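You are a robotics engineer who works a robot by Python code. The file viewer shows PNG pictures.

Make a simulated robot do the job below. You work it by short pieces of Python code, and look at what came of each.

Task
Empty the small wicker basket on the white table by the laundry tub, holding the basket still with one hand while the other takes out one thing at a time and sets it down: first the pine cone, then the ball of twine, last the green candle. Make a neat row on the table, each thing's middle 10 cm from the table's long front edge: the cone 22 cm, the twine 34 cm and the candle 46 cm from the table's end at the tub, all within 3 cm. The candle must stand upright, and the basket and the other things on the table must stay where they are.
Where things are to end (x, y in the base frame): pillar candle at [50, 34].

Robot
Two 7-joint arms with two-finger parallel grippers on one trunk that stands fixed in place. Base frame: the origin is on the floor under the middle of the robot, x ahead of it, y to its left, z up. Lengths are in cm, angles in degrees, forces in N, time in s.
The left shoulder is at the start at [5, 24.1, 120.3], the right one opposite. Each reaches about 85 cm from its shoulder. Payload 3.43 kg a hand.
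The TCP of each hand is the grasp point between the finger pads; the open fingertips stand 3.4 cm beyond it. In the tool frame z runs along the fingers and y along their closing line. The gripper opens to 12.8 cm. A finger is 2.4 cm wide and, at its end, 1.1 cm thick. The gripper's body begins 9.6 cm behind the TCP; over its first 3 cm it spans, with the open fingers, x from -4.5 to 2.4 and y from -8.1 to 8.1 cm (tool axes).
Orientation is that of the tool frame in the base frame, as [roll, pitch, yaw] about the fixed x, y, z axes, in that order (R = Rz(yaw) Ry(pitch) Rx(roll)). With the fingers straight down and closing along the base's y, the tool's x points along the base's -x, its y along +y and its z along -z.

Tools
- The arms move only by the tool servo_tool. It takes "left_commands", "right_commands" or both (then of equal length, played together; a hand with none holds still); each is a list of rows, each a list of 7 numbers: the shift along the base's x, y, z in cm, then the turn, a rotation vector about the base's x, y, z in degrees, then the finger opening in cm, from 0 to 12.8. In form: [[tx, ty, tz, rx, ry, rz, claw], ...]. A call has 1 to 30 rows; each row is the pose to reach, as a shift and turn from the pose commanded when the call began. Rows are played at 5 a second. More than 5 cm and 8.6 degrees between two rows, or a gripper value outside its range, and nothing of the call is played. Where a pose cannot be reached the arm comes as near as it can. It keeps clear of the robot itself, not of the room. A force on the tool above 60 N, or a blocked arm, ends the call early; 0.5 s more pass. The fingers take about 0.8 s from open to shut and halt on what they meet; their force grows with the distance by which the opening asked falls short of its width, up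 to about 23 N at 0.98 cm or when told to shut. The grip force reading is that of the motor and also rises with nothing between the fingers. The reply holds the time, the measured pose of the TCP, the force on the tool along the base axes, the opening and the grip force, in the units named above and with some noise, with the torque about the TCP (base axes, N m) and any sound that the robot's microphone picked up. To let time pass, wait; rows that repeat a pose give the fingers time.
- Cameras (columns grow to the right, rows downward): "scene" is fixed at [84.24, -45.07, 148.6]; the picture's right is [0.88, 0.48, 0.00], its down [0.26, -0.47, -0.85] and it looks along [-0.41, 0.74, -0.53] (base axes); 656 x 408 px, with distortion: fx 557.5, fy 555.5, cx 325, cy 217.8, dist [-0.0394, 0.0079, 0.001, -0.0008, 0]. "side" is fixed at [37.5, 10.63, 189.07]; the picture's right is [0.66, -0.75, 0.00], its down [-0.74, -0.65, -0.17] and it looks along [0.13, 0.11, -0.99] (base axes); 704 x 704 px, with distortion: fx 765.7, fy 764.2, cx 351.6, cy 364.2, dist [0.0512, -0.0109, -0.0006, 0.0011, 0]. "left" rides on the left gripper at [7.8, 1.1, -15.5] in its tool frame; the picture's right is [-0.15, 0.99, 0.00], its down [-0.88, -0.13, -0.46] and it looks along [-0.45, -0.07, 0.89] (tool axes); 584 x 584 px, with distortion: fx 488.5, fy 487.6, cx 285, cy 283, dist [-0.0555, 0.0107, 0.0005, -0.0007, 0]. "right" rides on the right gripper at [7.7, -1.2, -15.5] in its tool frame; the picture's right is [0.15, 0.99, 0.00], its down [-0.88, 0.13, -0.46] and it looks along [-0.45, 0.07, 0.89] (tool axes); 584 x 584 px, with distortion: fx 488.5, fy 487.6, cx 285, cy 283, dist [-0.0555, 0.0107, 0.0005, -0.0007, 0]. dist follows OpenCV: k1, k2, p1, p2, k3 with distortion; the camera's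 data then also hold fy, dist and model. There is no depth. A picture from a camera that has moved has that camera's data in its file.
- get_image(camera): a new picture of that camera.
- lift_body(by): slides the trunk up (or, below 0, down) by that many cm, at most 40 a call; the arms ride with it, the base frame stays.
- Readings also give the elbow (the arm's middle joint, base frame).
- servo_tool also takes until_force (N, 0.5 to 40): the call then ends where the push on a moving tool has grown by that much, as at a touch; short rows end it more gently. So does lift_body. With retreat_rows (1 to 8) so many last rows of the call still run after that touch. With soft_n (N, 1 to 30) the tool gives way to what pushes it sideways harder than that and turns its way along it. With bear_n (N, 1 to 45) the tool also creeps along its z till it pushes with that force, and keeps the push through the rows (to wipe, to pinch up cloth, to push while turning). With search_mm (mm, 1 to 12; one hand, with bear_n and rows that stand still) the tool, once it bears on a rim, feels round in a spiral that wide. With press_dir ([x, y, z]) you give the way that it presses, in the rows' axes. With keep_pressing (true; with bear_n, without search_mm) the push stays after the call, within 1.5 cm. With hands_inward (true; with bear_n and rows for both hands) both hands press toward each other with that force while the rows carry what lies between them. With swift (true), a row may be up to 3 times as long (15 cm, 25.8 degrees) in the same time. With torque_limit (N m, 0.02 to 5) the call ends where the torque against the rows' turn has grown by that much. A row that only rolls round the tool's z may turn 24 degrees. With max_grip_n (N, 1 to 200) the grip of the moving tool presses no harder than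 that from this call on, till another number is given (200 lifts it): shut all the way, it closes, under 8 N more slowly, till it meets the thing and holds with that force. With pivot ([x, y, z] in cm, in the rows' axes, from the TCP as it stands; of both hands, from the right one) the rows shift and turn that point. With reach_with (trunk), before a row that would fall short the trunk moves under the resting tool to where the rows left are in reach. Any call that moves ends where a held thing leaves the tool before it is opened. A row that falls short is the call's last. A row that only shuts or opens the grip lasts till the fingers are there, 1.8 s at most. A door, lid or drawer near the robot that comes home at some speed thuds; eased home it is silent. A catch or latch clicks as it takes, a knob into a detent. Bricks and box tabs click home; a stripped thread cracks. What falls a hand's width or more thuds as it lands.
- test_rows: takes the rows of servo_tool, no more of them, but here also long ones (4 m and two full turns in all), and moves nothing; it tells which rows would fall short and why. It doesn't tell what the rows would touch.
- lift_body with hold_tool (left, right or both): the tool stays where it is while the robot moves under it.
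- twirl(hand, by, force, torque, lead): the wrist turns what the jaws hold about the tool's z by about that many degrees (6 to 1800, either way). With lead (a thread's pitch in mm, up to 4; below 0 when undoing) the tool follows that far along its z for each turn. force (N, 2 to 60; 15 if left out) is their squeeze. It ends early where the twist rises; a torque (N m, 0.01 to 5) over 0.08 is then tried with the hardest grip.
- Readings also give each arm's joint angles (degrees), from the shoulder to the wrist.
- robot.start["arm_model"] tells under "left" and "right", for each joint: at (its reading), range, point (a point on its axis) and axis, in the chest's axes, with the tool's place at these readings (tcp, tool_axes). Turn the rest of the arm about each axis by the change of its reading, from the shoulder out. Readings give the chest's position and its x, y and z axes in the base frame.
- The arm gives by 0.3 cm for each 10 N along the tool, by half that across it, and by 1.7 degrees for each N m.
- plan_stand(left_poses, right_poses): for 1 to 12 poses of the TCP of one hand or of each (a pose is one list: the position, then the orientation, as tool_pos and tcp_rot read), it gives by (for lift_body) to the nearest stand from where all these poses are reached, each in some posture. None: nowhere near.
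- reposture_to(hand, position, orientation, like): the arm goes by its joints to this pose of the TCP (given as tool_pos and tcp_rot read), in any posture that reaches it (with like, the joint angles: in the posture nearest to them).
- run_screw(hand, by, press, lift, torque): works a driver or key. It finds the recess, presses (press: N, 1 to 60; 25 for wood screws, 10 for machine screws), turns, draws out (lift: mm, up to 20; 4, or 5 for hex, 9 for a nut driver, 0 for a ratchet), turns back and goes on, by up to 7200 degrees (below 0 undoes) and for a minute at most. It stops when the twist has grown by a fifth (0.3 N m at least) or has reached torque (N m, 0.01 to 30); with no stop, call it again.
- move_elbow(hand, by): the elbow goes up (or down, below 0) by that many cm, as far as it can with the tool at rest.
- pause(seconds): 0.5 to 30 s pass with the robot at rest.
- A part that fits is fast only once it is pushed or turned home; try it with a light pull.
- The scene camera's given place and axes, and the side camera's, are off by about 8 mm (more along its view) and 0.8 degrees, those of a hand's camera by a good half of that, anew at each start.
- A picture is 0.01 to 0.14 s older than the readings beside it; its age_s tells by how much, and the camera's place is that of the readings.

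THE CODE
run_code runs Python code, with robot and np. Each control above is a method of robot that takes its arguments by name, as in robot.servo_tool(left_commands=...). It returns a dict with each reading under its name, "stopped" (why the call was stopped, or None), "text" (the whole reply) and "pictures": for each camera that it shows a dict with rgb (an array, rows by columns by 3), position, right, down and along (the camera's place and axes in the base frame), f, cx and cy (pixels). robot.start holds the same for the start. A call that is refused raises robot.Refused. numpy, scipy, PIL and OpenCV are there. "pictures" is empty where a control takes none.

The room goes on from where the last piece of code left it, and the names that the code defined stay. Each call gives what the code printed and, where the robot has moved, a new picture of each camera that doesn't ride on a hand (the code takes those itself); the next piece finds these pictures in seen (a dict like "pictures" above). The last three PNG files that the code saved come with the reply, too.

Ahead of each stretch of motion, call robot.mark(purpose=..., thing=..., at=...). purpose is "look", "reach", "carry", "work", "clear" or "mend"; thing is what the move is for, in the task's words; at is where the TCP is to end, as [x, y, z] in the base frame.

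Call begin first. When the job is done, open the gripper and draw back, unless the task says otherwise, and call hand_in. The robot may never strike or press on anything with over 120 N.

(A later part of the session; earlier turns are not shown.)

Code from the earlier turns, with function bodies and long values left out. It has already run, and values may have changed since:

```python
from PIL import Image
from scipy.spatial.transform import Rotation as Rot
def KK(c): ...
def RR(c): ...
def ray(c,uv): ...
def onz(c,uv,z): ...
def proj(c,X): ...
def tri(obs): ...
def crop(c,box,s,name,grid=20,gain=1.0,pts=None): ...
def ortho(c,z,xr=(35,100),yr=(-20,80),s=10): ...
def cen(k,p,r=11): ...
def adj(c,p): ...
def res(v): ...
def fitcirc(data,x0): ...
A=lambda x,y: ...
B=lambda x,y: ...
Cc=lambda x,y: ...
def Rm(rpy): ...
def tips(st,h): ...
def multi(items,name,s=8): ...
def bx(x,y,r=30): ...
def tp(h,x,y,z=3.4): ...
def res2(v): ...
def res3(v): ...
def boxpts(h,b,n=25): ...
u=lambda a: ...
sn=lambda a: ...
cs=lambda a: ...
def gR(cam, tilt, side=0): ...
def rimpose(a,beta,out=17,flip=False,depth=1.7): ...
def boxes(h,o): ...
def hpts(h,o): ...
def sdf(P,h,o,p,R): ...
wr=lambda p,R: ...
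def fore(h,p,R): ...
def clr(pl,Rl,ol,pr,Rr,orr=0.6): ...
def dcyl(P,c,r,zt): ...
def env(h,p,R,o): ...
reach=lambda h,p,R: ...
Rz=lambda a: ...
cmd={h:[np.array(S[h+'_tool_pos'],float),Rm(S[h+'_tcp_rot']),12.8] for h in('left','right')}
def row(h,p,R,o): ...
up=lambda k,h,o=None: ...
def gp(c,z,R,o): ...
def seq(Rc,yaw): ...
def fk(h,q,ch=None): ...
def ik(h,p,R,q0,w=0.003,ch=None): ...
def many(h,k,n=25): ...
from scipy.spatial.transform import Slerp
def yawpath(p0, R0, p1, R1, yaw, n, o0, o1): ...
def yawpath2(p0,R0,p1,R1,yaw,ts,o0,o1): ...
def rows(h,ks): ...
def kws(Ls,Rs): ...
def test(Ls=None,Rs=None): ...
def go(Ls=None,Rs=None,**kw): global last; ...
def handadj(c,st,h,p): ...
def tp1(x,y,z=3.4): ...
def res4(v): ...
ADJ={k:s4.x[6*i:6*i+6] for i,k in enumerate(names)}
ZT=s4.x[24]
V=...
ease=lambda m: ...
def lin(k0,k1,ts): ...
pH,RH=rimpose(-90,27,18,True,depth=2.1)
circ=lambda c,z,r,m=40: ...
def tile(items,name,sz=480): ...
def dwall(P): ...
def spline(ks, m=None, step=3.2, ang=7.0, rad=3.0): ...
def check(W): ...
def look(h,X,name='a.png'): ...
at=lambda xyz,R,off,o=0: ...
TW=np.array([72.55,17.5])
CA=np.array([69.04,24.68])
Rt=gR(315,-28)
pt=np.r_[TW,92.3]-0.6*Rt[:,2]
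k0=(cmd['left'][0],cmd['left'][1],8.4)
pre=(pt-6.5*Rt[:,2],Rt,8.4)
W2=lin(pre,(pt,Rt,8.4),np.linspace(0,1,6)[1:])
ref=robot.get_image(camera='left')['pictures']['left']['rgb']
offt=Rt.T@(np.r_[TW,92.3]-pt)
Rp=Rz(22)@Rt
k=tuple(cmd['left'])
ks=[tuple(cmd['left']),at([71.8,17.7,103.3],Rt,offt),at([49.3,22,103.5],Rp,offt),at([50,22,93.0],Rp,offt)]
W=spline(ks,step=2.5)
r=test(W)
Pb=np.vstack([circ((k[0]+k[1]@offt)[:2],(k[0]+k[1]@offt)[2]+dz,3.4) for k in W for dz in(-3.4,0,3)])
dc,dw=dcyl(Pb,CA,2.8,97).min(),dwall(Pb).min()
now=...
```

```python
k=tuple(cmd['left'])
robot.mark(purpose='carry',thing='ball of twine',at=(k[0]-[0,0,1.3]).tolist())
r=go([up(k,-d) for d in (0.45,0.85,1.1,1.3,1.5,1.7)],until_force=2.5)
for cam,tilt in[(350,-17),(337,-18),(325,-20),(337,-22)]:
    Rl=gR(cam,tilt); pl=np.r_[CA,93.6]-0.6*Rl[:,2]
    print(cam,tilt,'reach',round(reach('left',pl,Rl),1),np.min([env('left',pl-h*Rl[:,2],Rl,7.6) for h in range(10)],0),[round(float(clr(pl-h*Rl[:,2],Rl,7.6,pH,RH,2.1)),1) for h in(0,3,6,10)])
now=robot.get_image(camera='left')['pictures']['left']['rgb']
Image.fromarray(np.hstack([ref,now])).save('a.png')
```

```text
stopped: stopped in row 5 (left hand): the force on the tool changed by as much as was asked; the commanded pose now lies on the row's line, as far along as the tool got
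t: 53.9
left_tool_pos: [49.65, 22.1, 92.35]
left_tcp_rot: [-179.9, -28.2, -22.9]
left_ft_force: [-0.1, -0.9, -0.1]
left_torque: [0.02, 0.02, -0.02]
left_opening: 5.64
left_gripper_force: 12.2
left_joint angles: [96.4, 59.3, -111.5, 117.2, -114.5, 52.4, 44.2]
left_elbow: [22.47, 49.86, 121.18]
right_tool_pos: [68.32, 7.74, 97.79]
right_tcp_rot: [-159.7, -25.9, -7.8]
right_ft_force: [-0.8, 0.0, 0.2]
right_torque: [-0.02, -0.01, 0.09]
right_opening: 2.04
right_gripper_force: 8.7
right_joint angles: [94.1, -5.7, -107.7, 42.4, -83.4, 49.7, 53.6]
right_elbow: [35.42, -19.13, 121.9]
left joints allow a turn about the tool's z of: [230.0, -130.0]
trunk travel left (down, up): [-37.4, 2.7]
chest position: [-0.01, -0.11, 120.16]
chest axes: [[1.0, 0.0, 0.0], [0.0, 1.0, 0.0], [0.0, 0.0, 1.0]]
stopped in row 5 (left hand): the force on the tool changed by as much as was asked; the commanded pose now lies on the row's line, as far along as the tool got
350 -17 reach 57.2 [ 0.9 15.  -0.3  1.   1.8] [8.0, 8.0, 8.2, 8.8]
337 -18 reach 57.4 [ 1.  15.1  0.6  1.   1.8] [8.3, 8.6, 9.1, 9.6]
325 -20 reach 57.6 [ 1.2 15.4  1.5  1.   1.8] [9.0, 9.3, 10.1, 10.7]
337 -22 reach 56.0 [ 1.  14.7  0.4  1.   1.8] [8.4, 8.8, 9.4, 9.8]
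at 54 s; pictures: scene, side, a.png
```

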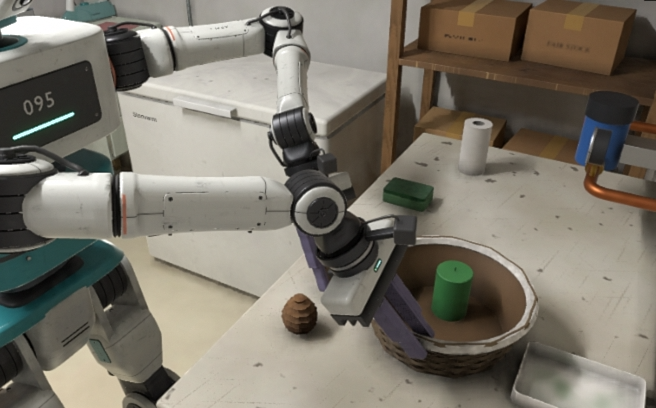

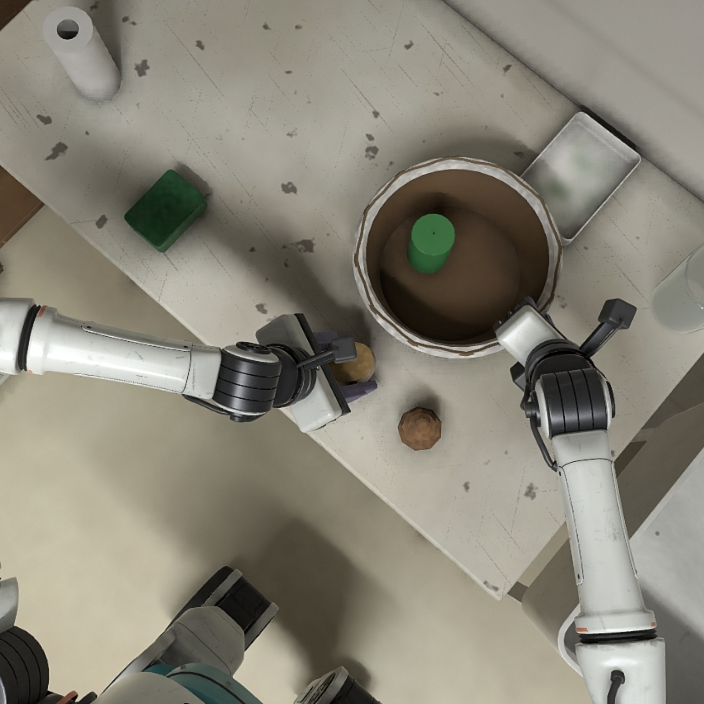

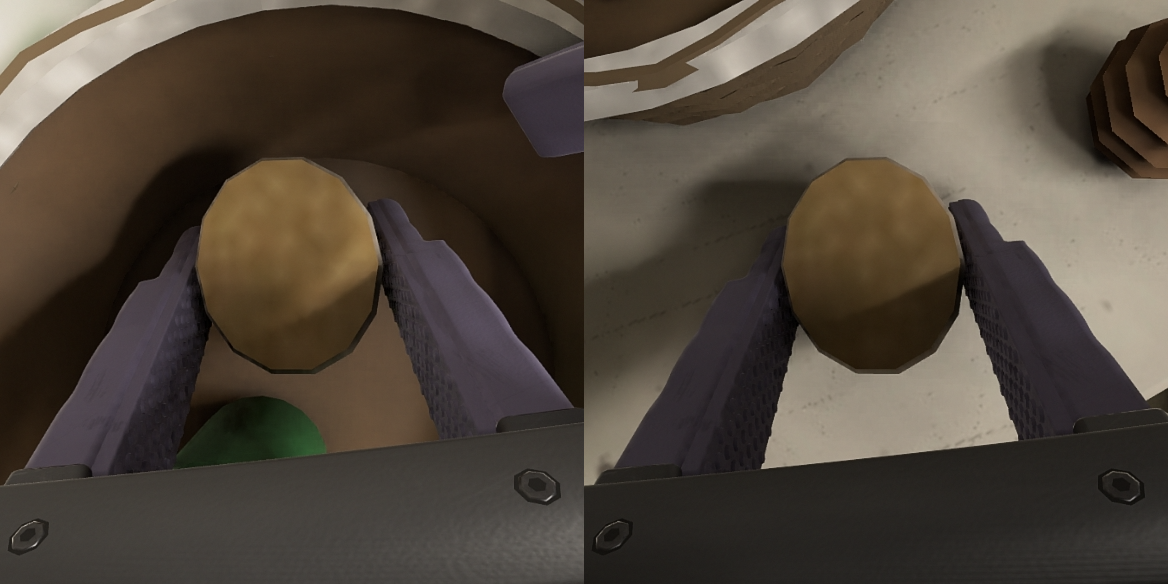

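```python
TW=np.array([50.,22.])
Rk=gR(335,-18); pk=np.r_[CA,93.4]-0.6*Rk[:,2]
p,R,_=cmd['left']
k1=(p+[-0.5,0.2,8],R,8.6)
Wc=[(p,R,8.6)]+lin((p,R,8.6),k1,[.12,.38,.7,1])
ks=[k1,(np.array([52,23.3,105]),Slerp([0,1],Rot.from_matrix([R,Rk]))(.3).as_matrix(),8.4),(pk-11*Rk[:,2],Rk,7.7),(pk-7.5*Rk[:,2],Rk,7.7)]
W=spline(ks,step=3.0); check(Wc+W); r=test(Wc+W+[(pk,Rk,7.7)])
if 'every row' in r['text']:
    robot.mark(purpose='clear',thing='ball of twine',at=k1[0].tolist())
    r=go(Wc)
    if not r['stopped']:
        robot.mark(purpose='reach',thing='green candle',at=pk.tolist())
        go(W)
    c=look('left',np.vstack([circ(CA,96.73,2.78)]+[pk+Rk@np.array([x,y,3.4]) for x in(-1.2,1.2) for y in(-4.95,-3.85,3.85,4.95)]))
```

```text
15 hands 8.6 wall,cone,twine,candle,floor [ 2.1  3.3  0.8  1.6 -0. ] reach 55.5
every row is in reach
stopped: None
t: 55.8
left_tool_pos: [49.15, 22.45, 100.42]
left_tcp_rot: [-179.9, -28.2, -22.9]
left_ft_force: [0.3, 0.8, -0.6]
left_torque: [0.01, -0.01, -0.01]
left_opening: 8.65
left_gripper_force: 0.1
left_joint angles: [104.5, 62.2, -105.0, 120.0, -102.6, 62.0, 38.8]
left_elbow: [20.93, 50.65, 123.66]
right_tool_pos: [68.31, 7.75, 97.79]
right_tcp_rot: [-159.7, -25.9, -7.8]
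right_ft_force: [-0.3, -1.0, -0.2]
right_torque: [-0.08, 0.02, 0.13]
right_opening: 2.01
right_gripper_force: 8.4
right_joint angles: [94.1, -5.7, -107.7, 42.4, -83.4, 49.7, 53.6]
right_elbow: [35.45, -18.79, 121.98]
left joints allow a turn about the tool's z of: [210.0, -130.0]
trunk travel left (down, up): [-37.4, 2.7]
chest position: [-0.01, -0.11, 120.16]
chest axes: [[1.0, 0.0, 0.0], [0.0, 1.0, 0.0], [0.0, 0.0, 1.0]]
stopped: None
t: 58.3
left_tool_pos: [66.82, 25.99, 101.17]
left_tcp_rot: [180.0, -18.2, -25.0]
left_ft_force: [0.9, 0.5, 0.4]
left_torque: [-0.02, -0.03, -0.01]
left_opening: 7.63
left_gripper_force: 0.0
left_joint angles: [98.2, 32.8, -100.0, 57.3, -80.8, 71.0, -1.2]
left_elbow: [31.83, 39.33, 123.64]
right_tool_pos: [68.32, 7.74, 97.79]
right_tcp_rot: [-159.7, -25.9, -7.8]
right_ft_force: [-1.1, -0.7, 1.1]
right_torque: [0.03, -0.02, 0.17]
right_opening: 2.01
right_gripper_force: 8.7
right_joint angles: [94.1, -5.7, -107.7, 42.4, -83.4, 49.7, 53.5]
right_elbow: [35.45, -18.79, 121.98]
left joints allow a turn about the tool's z of: [170.0, -170.0]
trunk travel left (down, up): [-37.4, 2.7]
chest position: [-0.01, -0.12, 120.15]
chest axes: [[1.0, 0.0, 0.0], [0.0, 1.0, 0.0001], [0.0, -0.0001, 1.0]]
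at 58 s; pictures: scene, side, a.png
```

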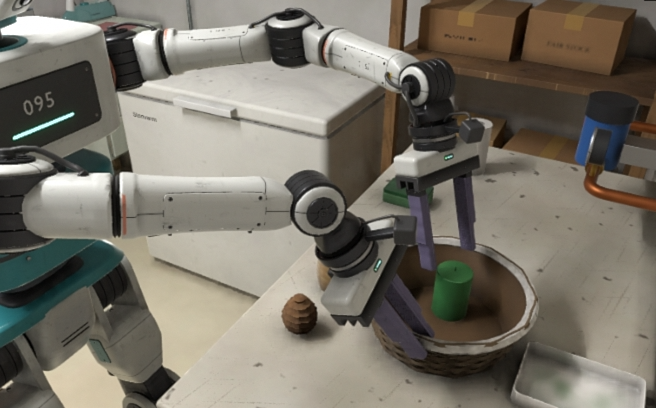

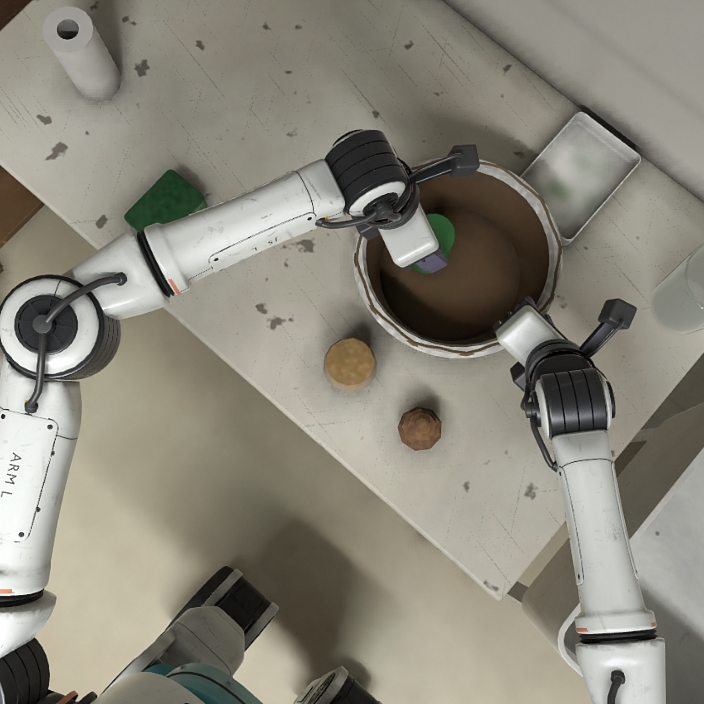

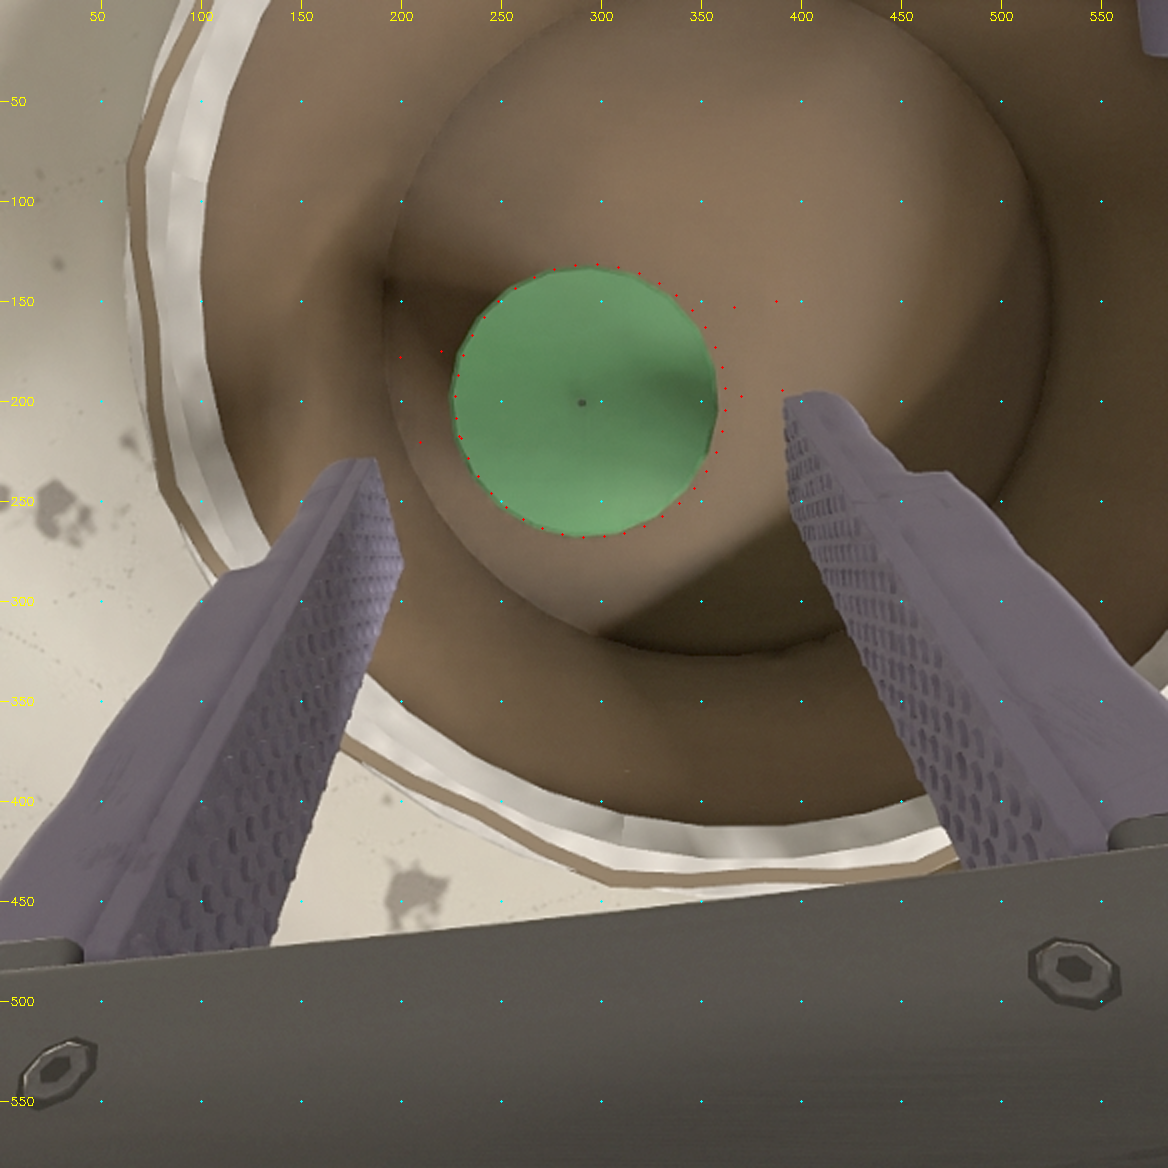

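```python
robot.mark(purpose='reach',thing='green candle',at=pk.tolist())
r=go(lin(cmd['left'],(pk,Rk,7.7),ease(7)))
if not r['stopped']: r=go([(pk,Rk,0)]*2,max_grip_n=17)
c=look('left',np.vstack([circ(CA,96.73,2.78)])); ref=c['rgb']
```

```text
stopped: None
t: 60.2
left_tool_pos: [68.84, 24.79, 93.92]
left_tcp_rot: [179.9, -18.2, -25.0]
left_ft_force: [-1.2, 0.7, 0.1]
left_torque: [0.01, 0.01, -0.02]
left_opening: 7.63
left_gripper_force: 0.0
left_joint angles: [91.0, 26.5, -102.3, 47.1, -79.3, 64.0, -5.6]
left_elbow: [33.46, 36.13, 120.11]
right_tool_pos: [68.31, 7.75, 97.79]
right_tcp_rot: [-159.7, -25.9, -7.8]
right_ft_force: [-0.3, 0.1, -0.7]
right_torque: [0.01, 0.01, 0.17]
right_opening: 2.01
right_gripper_force: 8.8
right_joint angles: [94.1, -5.7, -107.7, 42.4, -83.4, 49.7, 53.6]
right_elbow: [35.45, -18.79, 121.98]
left joints allow a turn about the tool's z of: [160.0, -180.0]
trunk travel left (down, up): [-37.4, 2.7]
chest position: [-0.01, -0.11, 120.15]
chest axes: [[1.0, 0.0, 0.0], [0.0, 1.0, 0.0], [0.0, 0.0, 1.0]]
stopped: None
t: 61.8
left_tool_pos: [68.83, 24.79, 93.91]
left_tcp_rot: [179.9, -18.2, -25.0]
left_ft_force: [0.0, -0.2, 0.1]
left_mean force: [0.04, -0.08, 0.06]
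left_torque: [0.02, 0.0, 0.02]
left_opening: 5.55
left_gripper_force: 13.8
left_joint angles: [91.0, 26.5, -102.3, 47.2, -79.4, 63.9, -5.6]
left_elbow: [33.46, 36.13, 120.11]
right_tool_pos: [68.31, 7.75, 97.79]
right_tcp_rot: [-159.7, -25.9, -7.8]
right_ft_force: [-1.2, -1.1, -0.9]
right_mean force: [-0.69, -0.14, 0.07]
right_torque: [0.04, -0.06, 0.14]
right_opening: 2.01
right_gripper_force: 8.6
right_joint angles: [94.1, -5.7, -107.7, 42.4, -83.4, 49.7, 53.6]
right_elbow: [35.45, -18.79, 121.98]
left joints allow a turn about the tool's z of: [160.0, -180.0]
trunk travel left (down, up): [-37.4, 2.7]
chest position: [-0.01, -0.11, 120.15]
chest axes: [[1.0, 0.0, 0.0], [0.0, 1.0, 0.0], [0.0, 0.0, 1.0]]
at 62 s; pictures: scene, side, a.png
```

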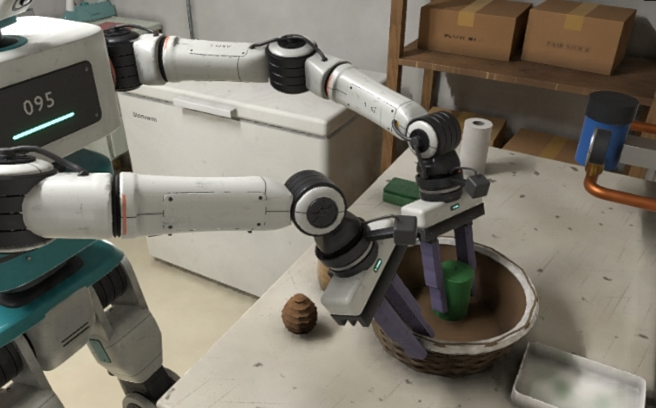

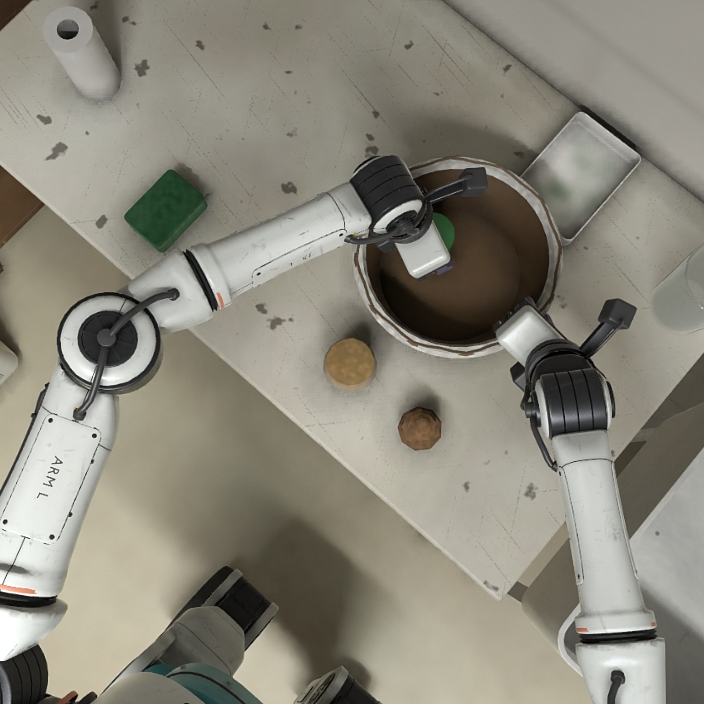

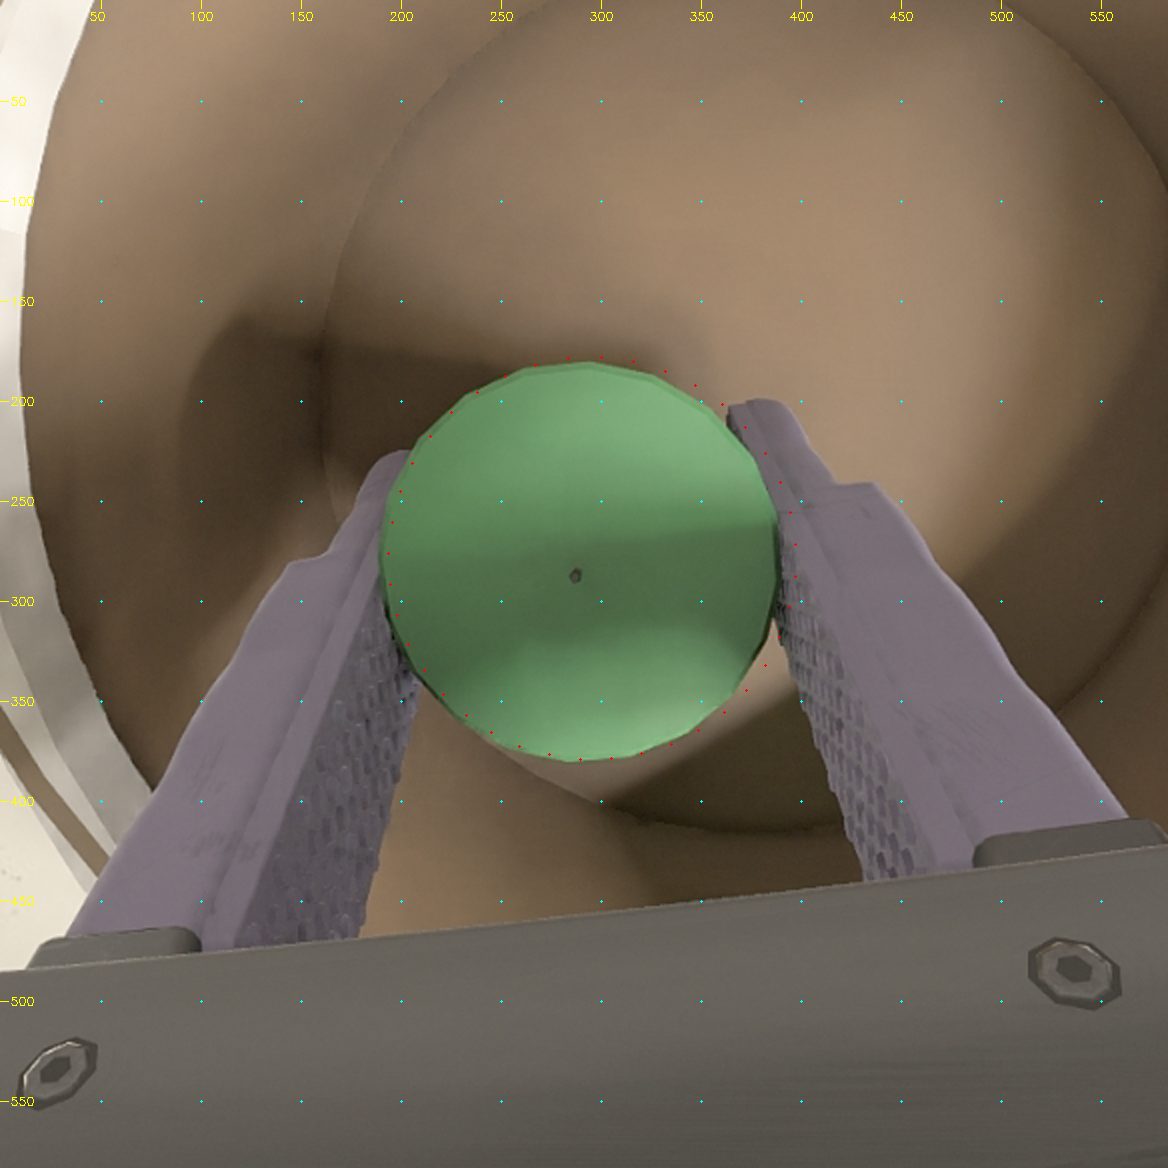

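```python
offk=Rk.T@(np.r_[CA,93.4]-pk)
ks=[tuple(cmd['left']),at([68,25.1,104.8],Rk,offk),at([50.5,33.8,104.8],Rk,offk),at([50,34,94.1],Rk,offk)]
W=spline(ks,step=2.7,rad=4)
check([(k[0],k[1],5.6) for k in W]); r=test(W)
Pb=np.vstack([circ((k[0]+k[1]@offk)[:2],(k[0]+k[1]@offk)[2]+dz,2.8) for k in W for dz in(-4.5,0,3)])
dw=dwall(Pb).min(); print('to wall',dw)
if 'every row' in r['text'] and dw>1.5:
    robot.mark(purpose='carry',thing='green candle',at=at([50,34,92.8],Rk,offk)[0].tolist())
    go(W)
    now=robot.get_image(camera='left')['pictures']['left']['rgb']
    Image.fromarray(np.hstack([ref,now])).save('a.png')
```

```text
18 hands 8.6 wall,cone,twine,candle,floor [ 2.1 15.5  4.1 -0.   2.3] reach 57.4
every row is in reach
to wall 2.610581102469242
stopped: None
t: 65.9
left_tool_pos: [49.69, 34.24, 94.7]
left_tcp_rot: [179.9, -17.9, -25.0]
left_ft_force: [-0.3, 0.1, -2.2]
left_torque: [-0.01, 0.0, 0.01]
left_opening: 5.55
left_gripper_force: 13.6
left_joint angles: [102.0, 69.0, -110.3, 104.5, -91.4, 62.4, 10.6]
left_elbow: [17.74, 52.57, 122.02]
right_tool_pos: [68.33, 7.75, 97.79]
right_tcp_rot: [-159.6, -25.9, -7.9]
right_ft_force: [-1.1, -0.5, 0.3]
right_torque: [0.04, -0.05, 0.1]
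right_opening: 2.01
right_gripper_force: 8.7
right_joint angles: [94.2, -5.7, -107.7, 42.4, -83.4, 49.7, 53.7]
right_elbow: [35.45, -18.79, 121.98]
left joints allow a turn about the tool's z of: [180.0, -160.0]
trunk travel left (down, up): [-37.4, 2.7]
chest position: [0.0, -0.11, 120.15]
chest axes: [[1.0, 0.0, -0.0001], [0.0, 1.0, 0.0], [0.0001, 0.0, 1.0]]
at 66 s; pictures: scene, side, a.png
```

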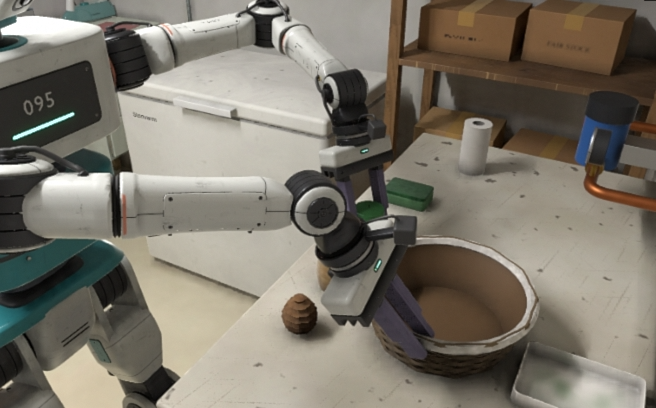

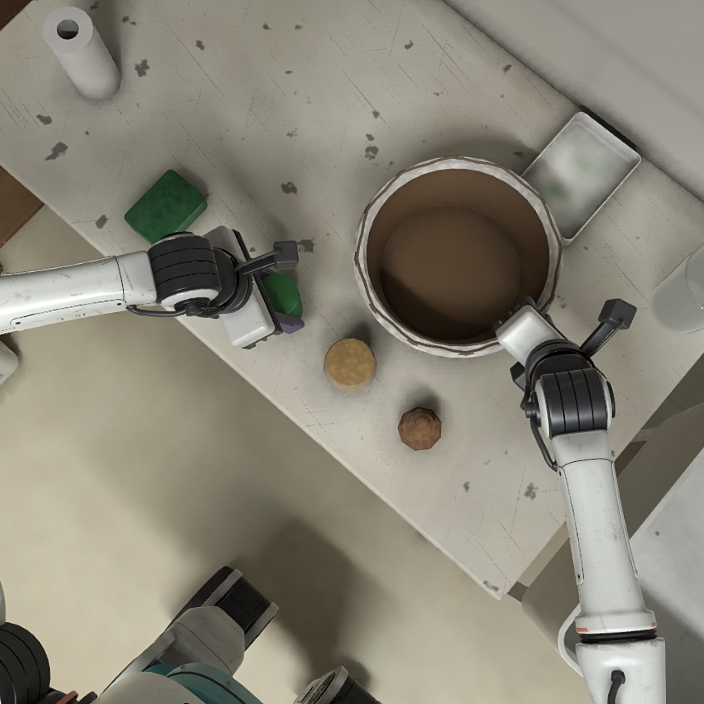

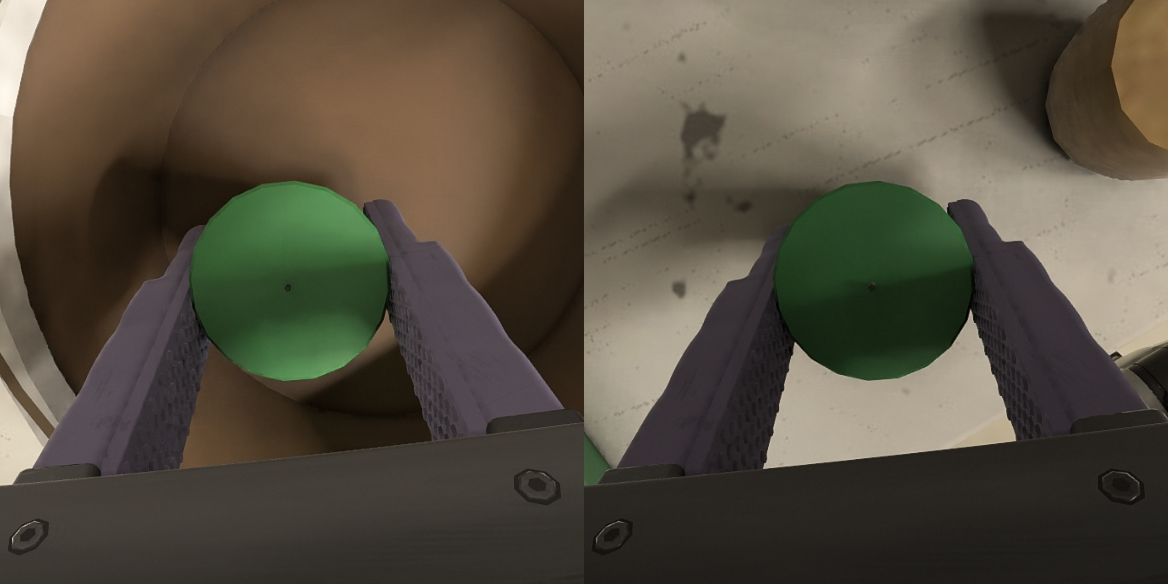

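```python
k=tuple(cmd['left'])
robot.mark(purpose='carry',thing='green candle',at=(k[0]-[0,0,1.3]).tolist())
r=go([up(k,-d) for d in (0.45,0.85,1.1,1.3,1.5,1.7,1.9)],until_force=3)
if r['left_tool_pos'][2]<93.55:
    CA=np.array([50.,34.])
    p,R,_=cmd['left']; q,Q,_=cmd['right']
    WL=[(p,R,8.4)]+spline([(p,R,8.4),(p-10*R[:,2],R,8.6),(p+[-8,2.5,18],R,10)],m=10)
    WR=[(q,Q,4.2)]+spline([(q,Q,4.2),(q-7*Q[:,2],Q,4.4),(q+[-13,-9,13],Q,10)],m=10)
    check(WL); t=test(WL,WR)
    if 'every row' in t['text']:
        robot.mark(purpose='clear',thing='green candle and wicker basket',at=WL[-1][0].tolist())
        go(WL,WR)
    sdn=adj(robot.get_image(camera='side')['pictures']['side'],ADJ['side']); scn=adj(robot.get_image(camera='scene')['pictures']['scene'],ADJ['scene'])
    X=np.vstack([circ([50,10],91.1,2.7),circ([50,22],94.95,3.03),circ([50,34],96.15,2.78),V])
    crop(sdn,(220,140,580,470),3,'a.png',grid=40,gain=1.3,pts=proj(sdn,X))
    crop(scn,(260,180,560,390),4,'b.png',grid=40,gain=1.3,pts=proj(scn,X))
```

```text
stopped: stopped in row 6 (left hand): the force on the tool changed by as much as was asked; the commanded pose now lies on the row's line, as far along as the tool got
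t: 67.5
left_tool_pos: [49.74, 34.16, 93.33]
left_tcp_rot: [179.9, -18.0, -25.0]
left_ft_force: [0.2, -0.1, 0.4]
left_torque: [0.02, -0.04, 0.01]
left_opening: 5.55
left_gripper_force: 13.5
left_joint angles: [100.4, 68.8, -110.6, 104.2, -92.4, 60.7, 10.9]
left_elbow: [18.03, 52.36, 121.94]
right_tool_pos: [68.32, 7.75, 97.79]
right_tcp_rot: [-159.6, -25.9, -7.9]
right_ft_force: [-1.1, -1.0, 0.6]
right_torque: [0.06, 0.0, 0.1]
right_opening: 2.01
right_gripper_force: 7.7
right_joint angles: [94.1, -5.7, -107.7, 42.4, -83.4, 49.7, 53.6]
right_elbow: [35.45, -18.79, 121.98]
left joints allow a turn about the tool's z of: [180.0, -160.0]
trunk travel left (down, up): [-37.4, 2.7]
chest position: [-0.01, -0.11, 120.15]
chest axes: [[1.0, 0.0, 0.0], [0.0, 1.0, 0.0], [0.0, 0.0, 1.0]]
stopped in row 6 (left hand): the force on the tool changed by as much as was asked; the commanded pose now lies on the row's line, as far along as the tool got
11 hands 18.9 wall,cone,twine,candle,floor [ 9.1 15.6  3.   1.4  0.9] reach 40.6
every row is in reach
stopped: None
t: 70.6
left_tool_pos: [41.7, 36.62, 111.59]
left_tcp_rot: [-179.8, -18.0, -24.8]
left_ft_force: [0.2, 0.1, 0.2]
left_torque: [-0.01, 0.01, -0.01]
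left_opening: 9.97
left_gripper_force: 0.0
left_joint angles: [118.2, 80.8, -93.9, 113.9, -79.0, 92.1, 9.9]
left_elbow: [11.05, 54.44, 123.49]
right_tool_pos: [55.3, -1.27, 110.77]
right_tcp_rot: [-159.5, -26.2, -8.1]
right_ft_force: [0.4, 0.0, 0.0]
right_torque: [0.0, 0.02, 0.0]
right_opening: 9.98
right_gripper_force: 0.0
right_joint angles: [117.7, 23.7, -106.6, 95.7, -86.7, 57.4, 77.6]
right_elbow: [31.08, -34.64, 133.42]
left joints allow a turn about the tool's z of: [180.0, -160.0]
right joints allow a turn about the tool's z of: [120.0, -250.0]
trunk travel left (down, up): [-37.4, 2.7]
chest position: [-0.01, -0.11, 120.15]
chest axes: [[1.0, 0.0, 0.0], [0.0, 1.0, 0.0], [0.0, 0.0, 1.0]]
at 71 s; pictures: scene, side, a.png, b.png
```

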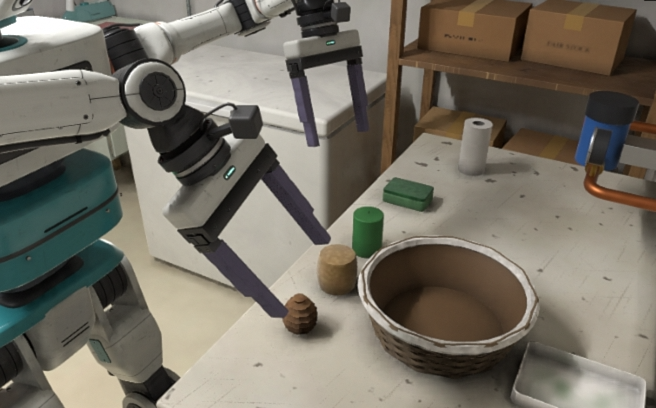

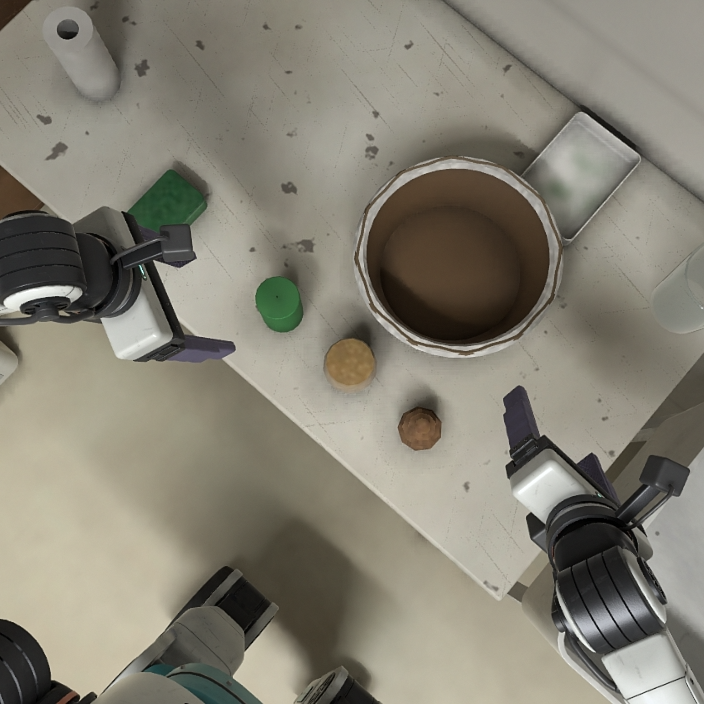

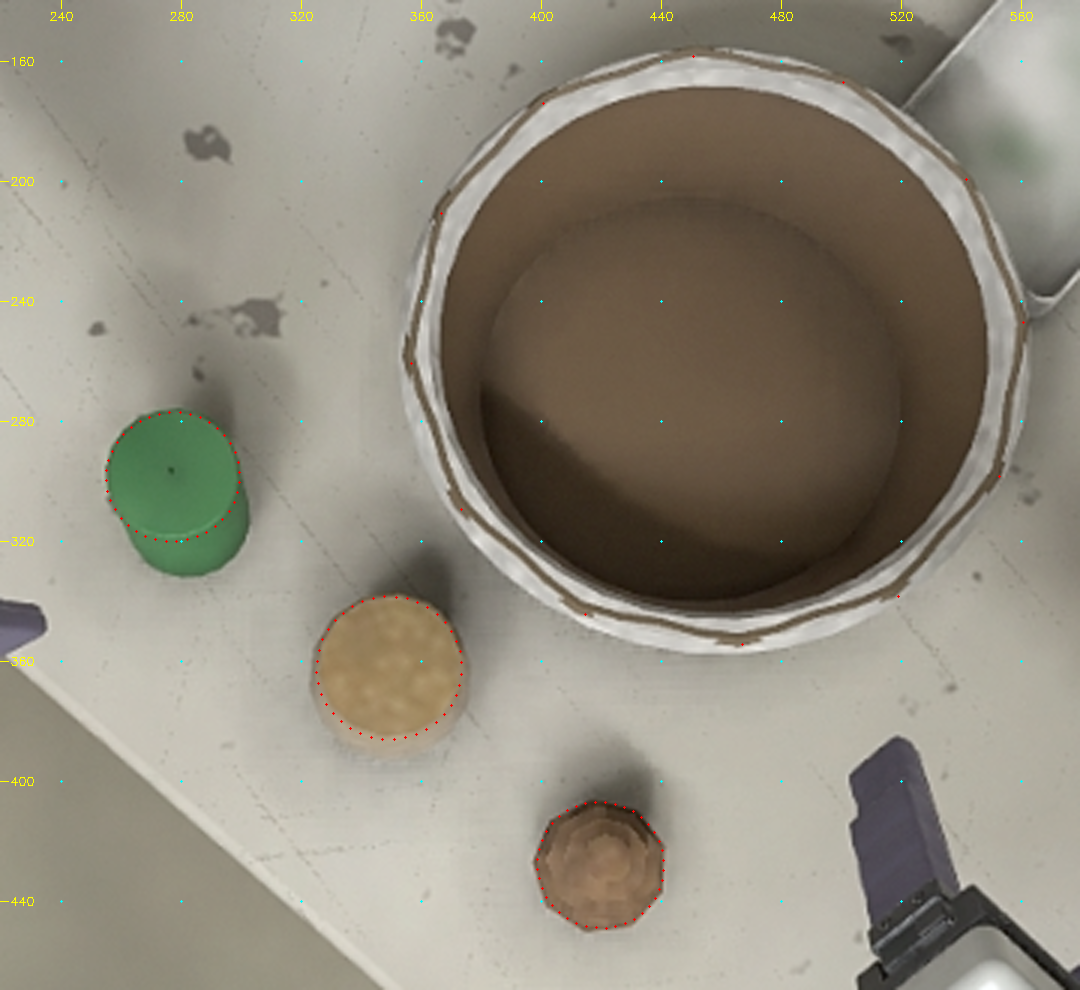

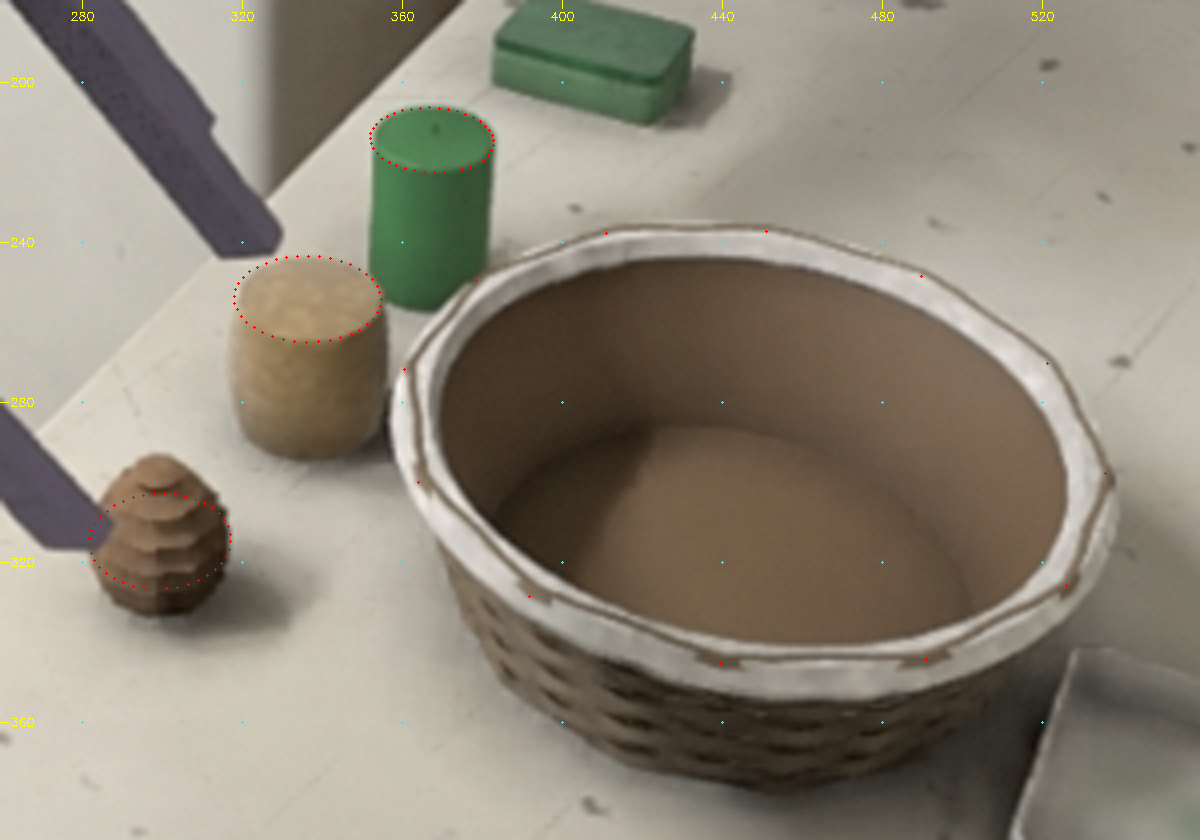

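Request:
hand_in()

```text
Handed in.
```

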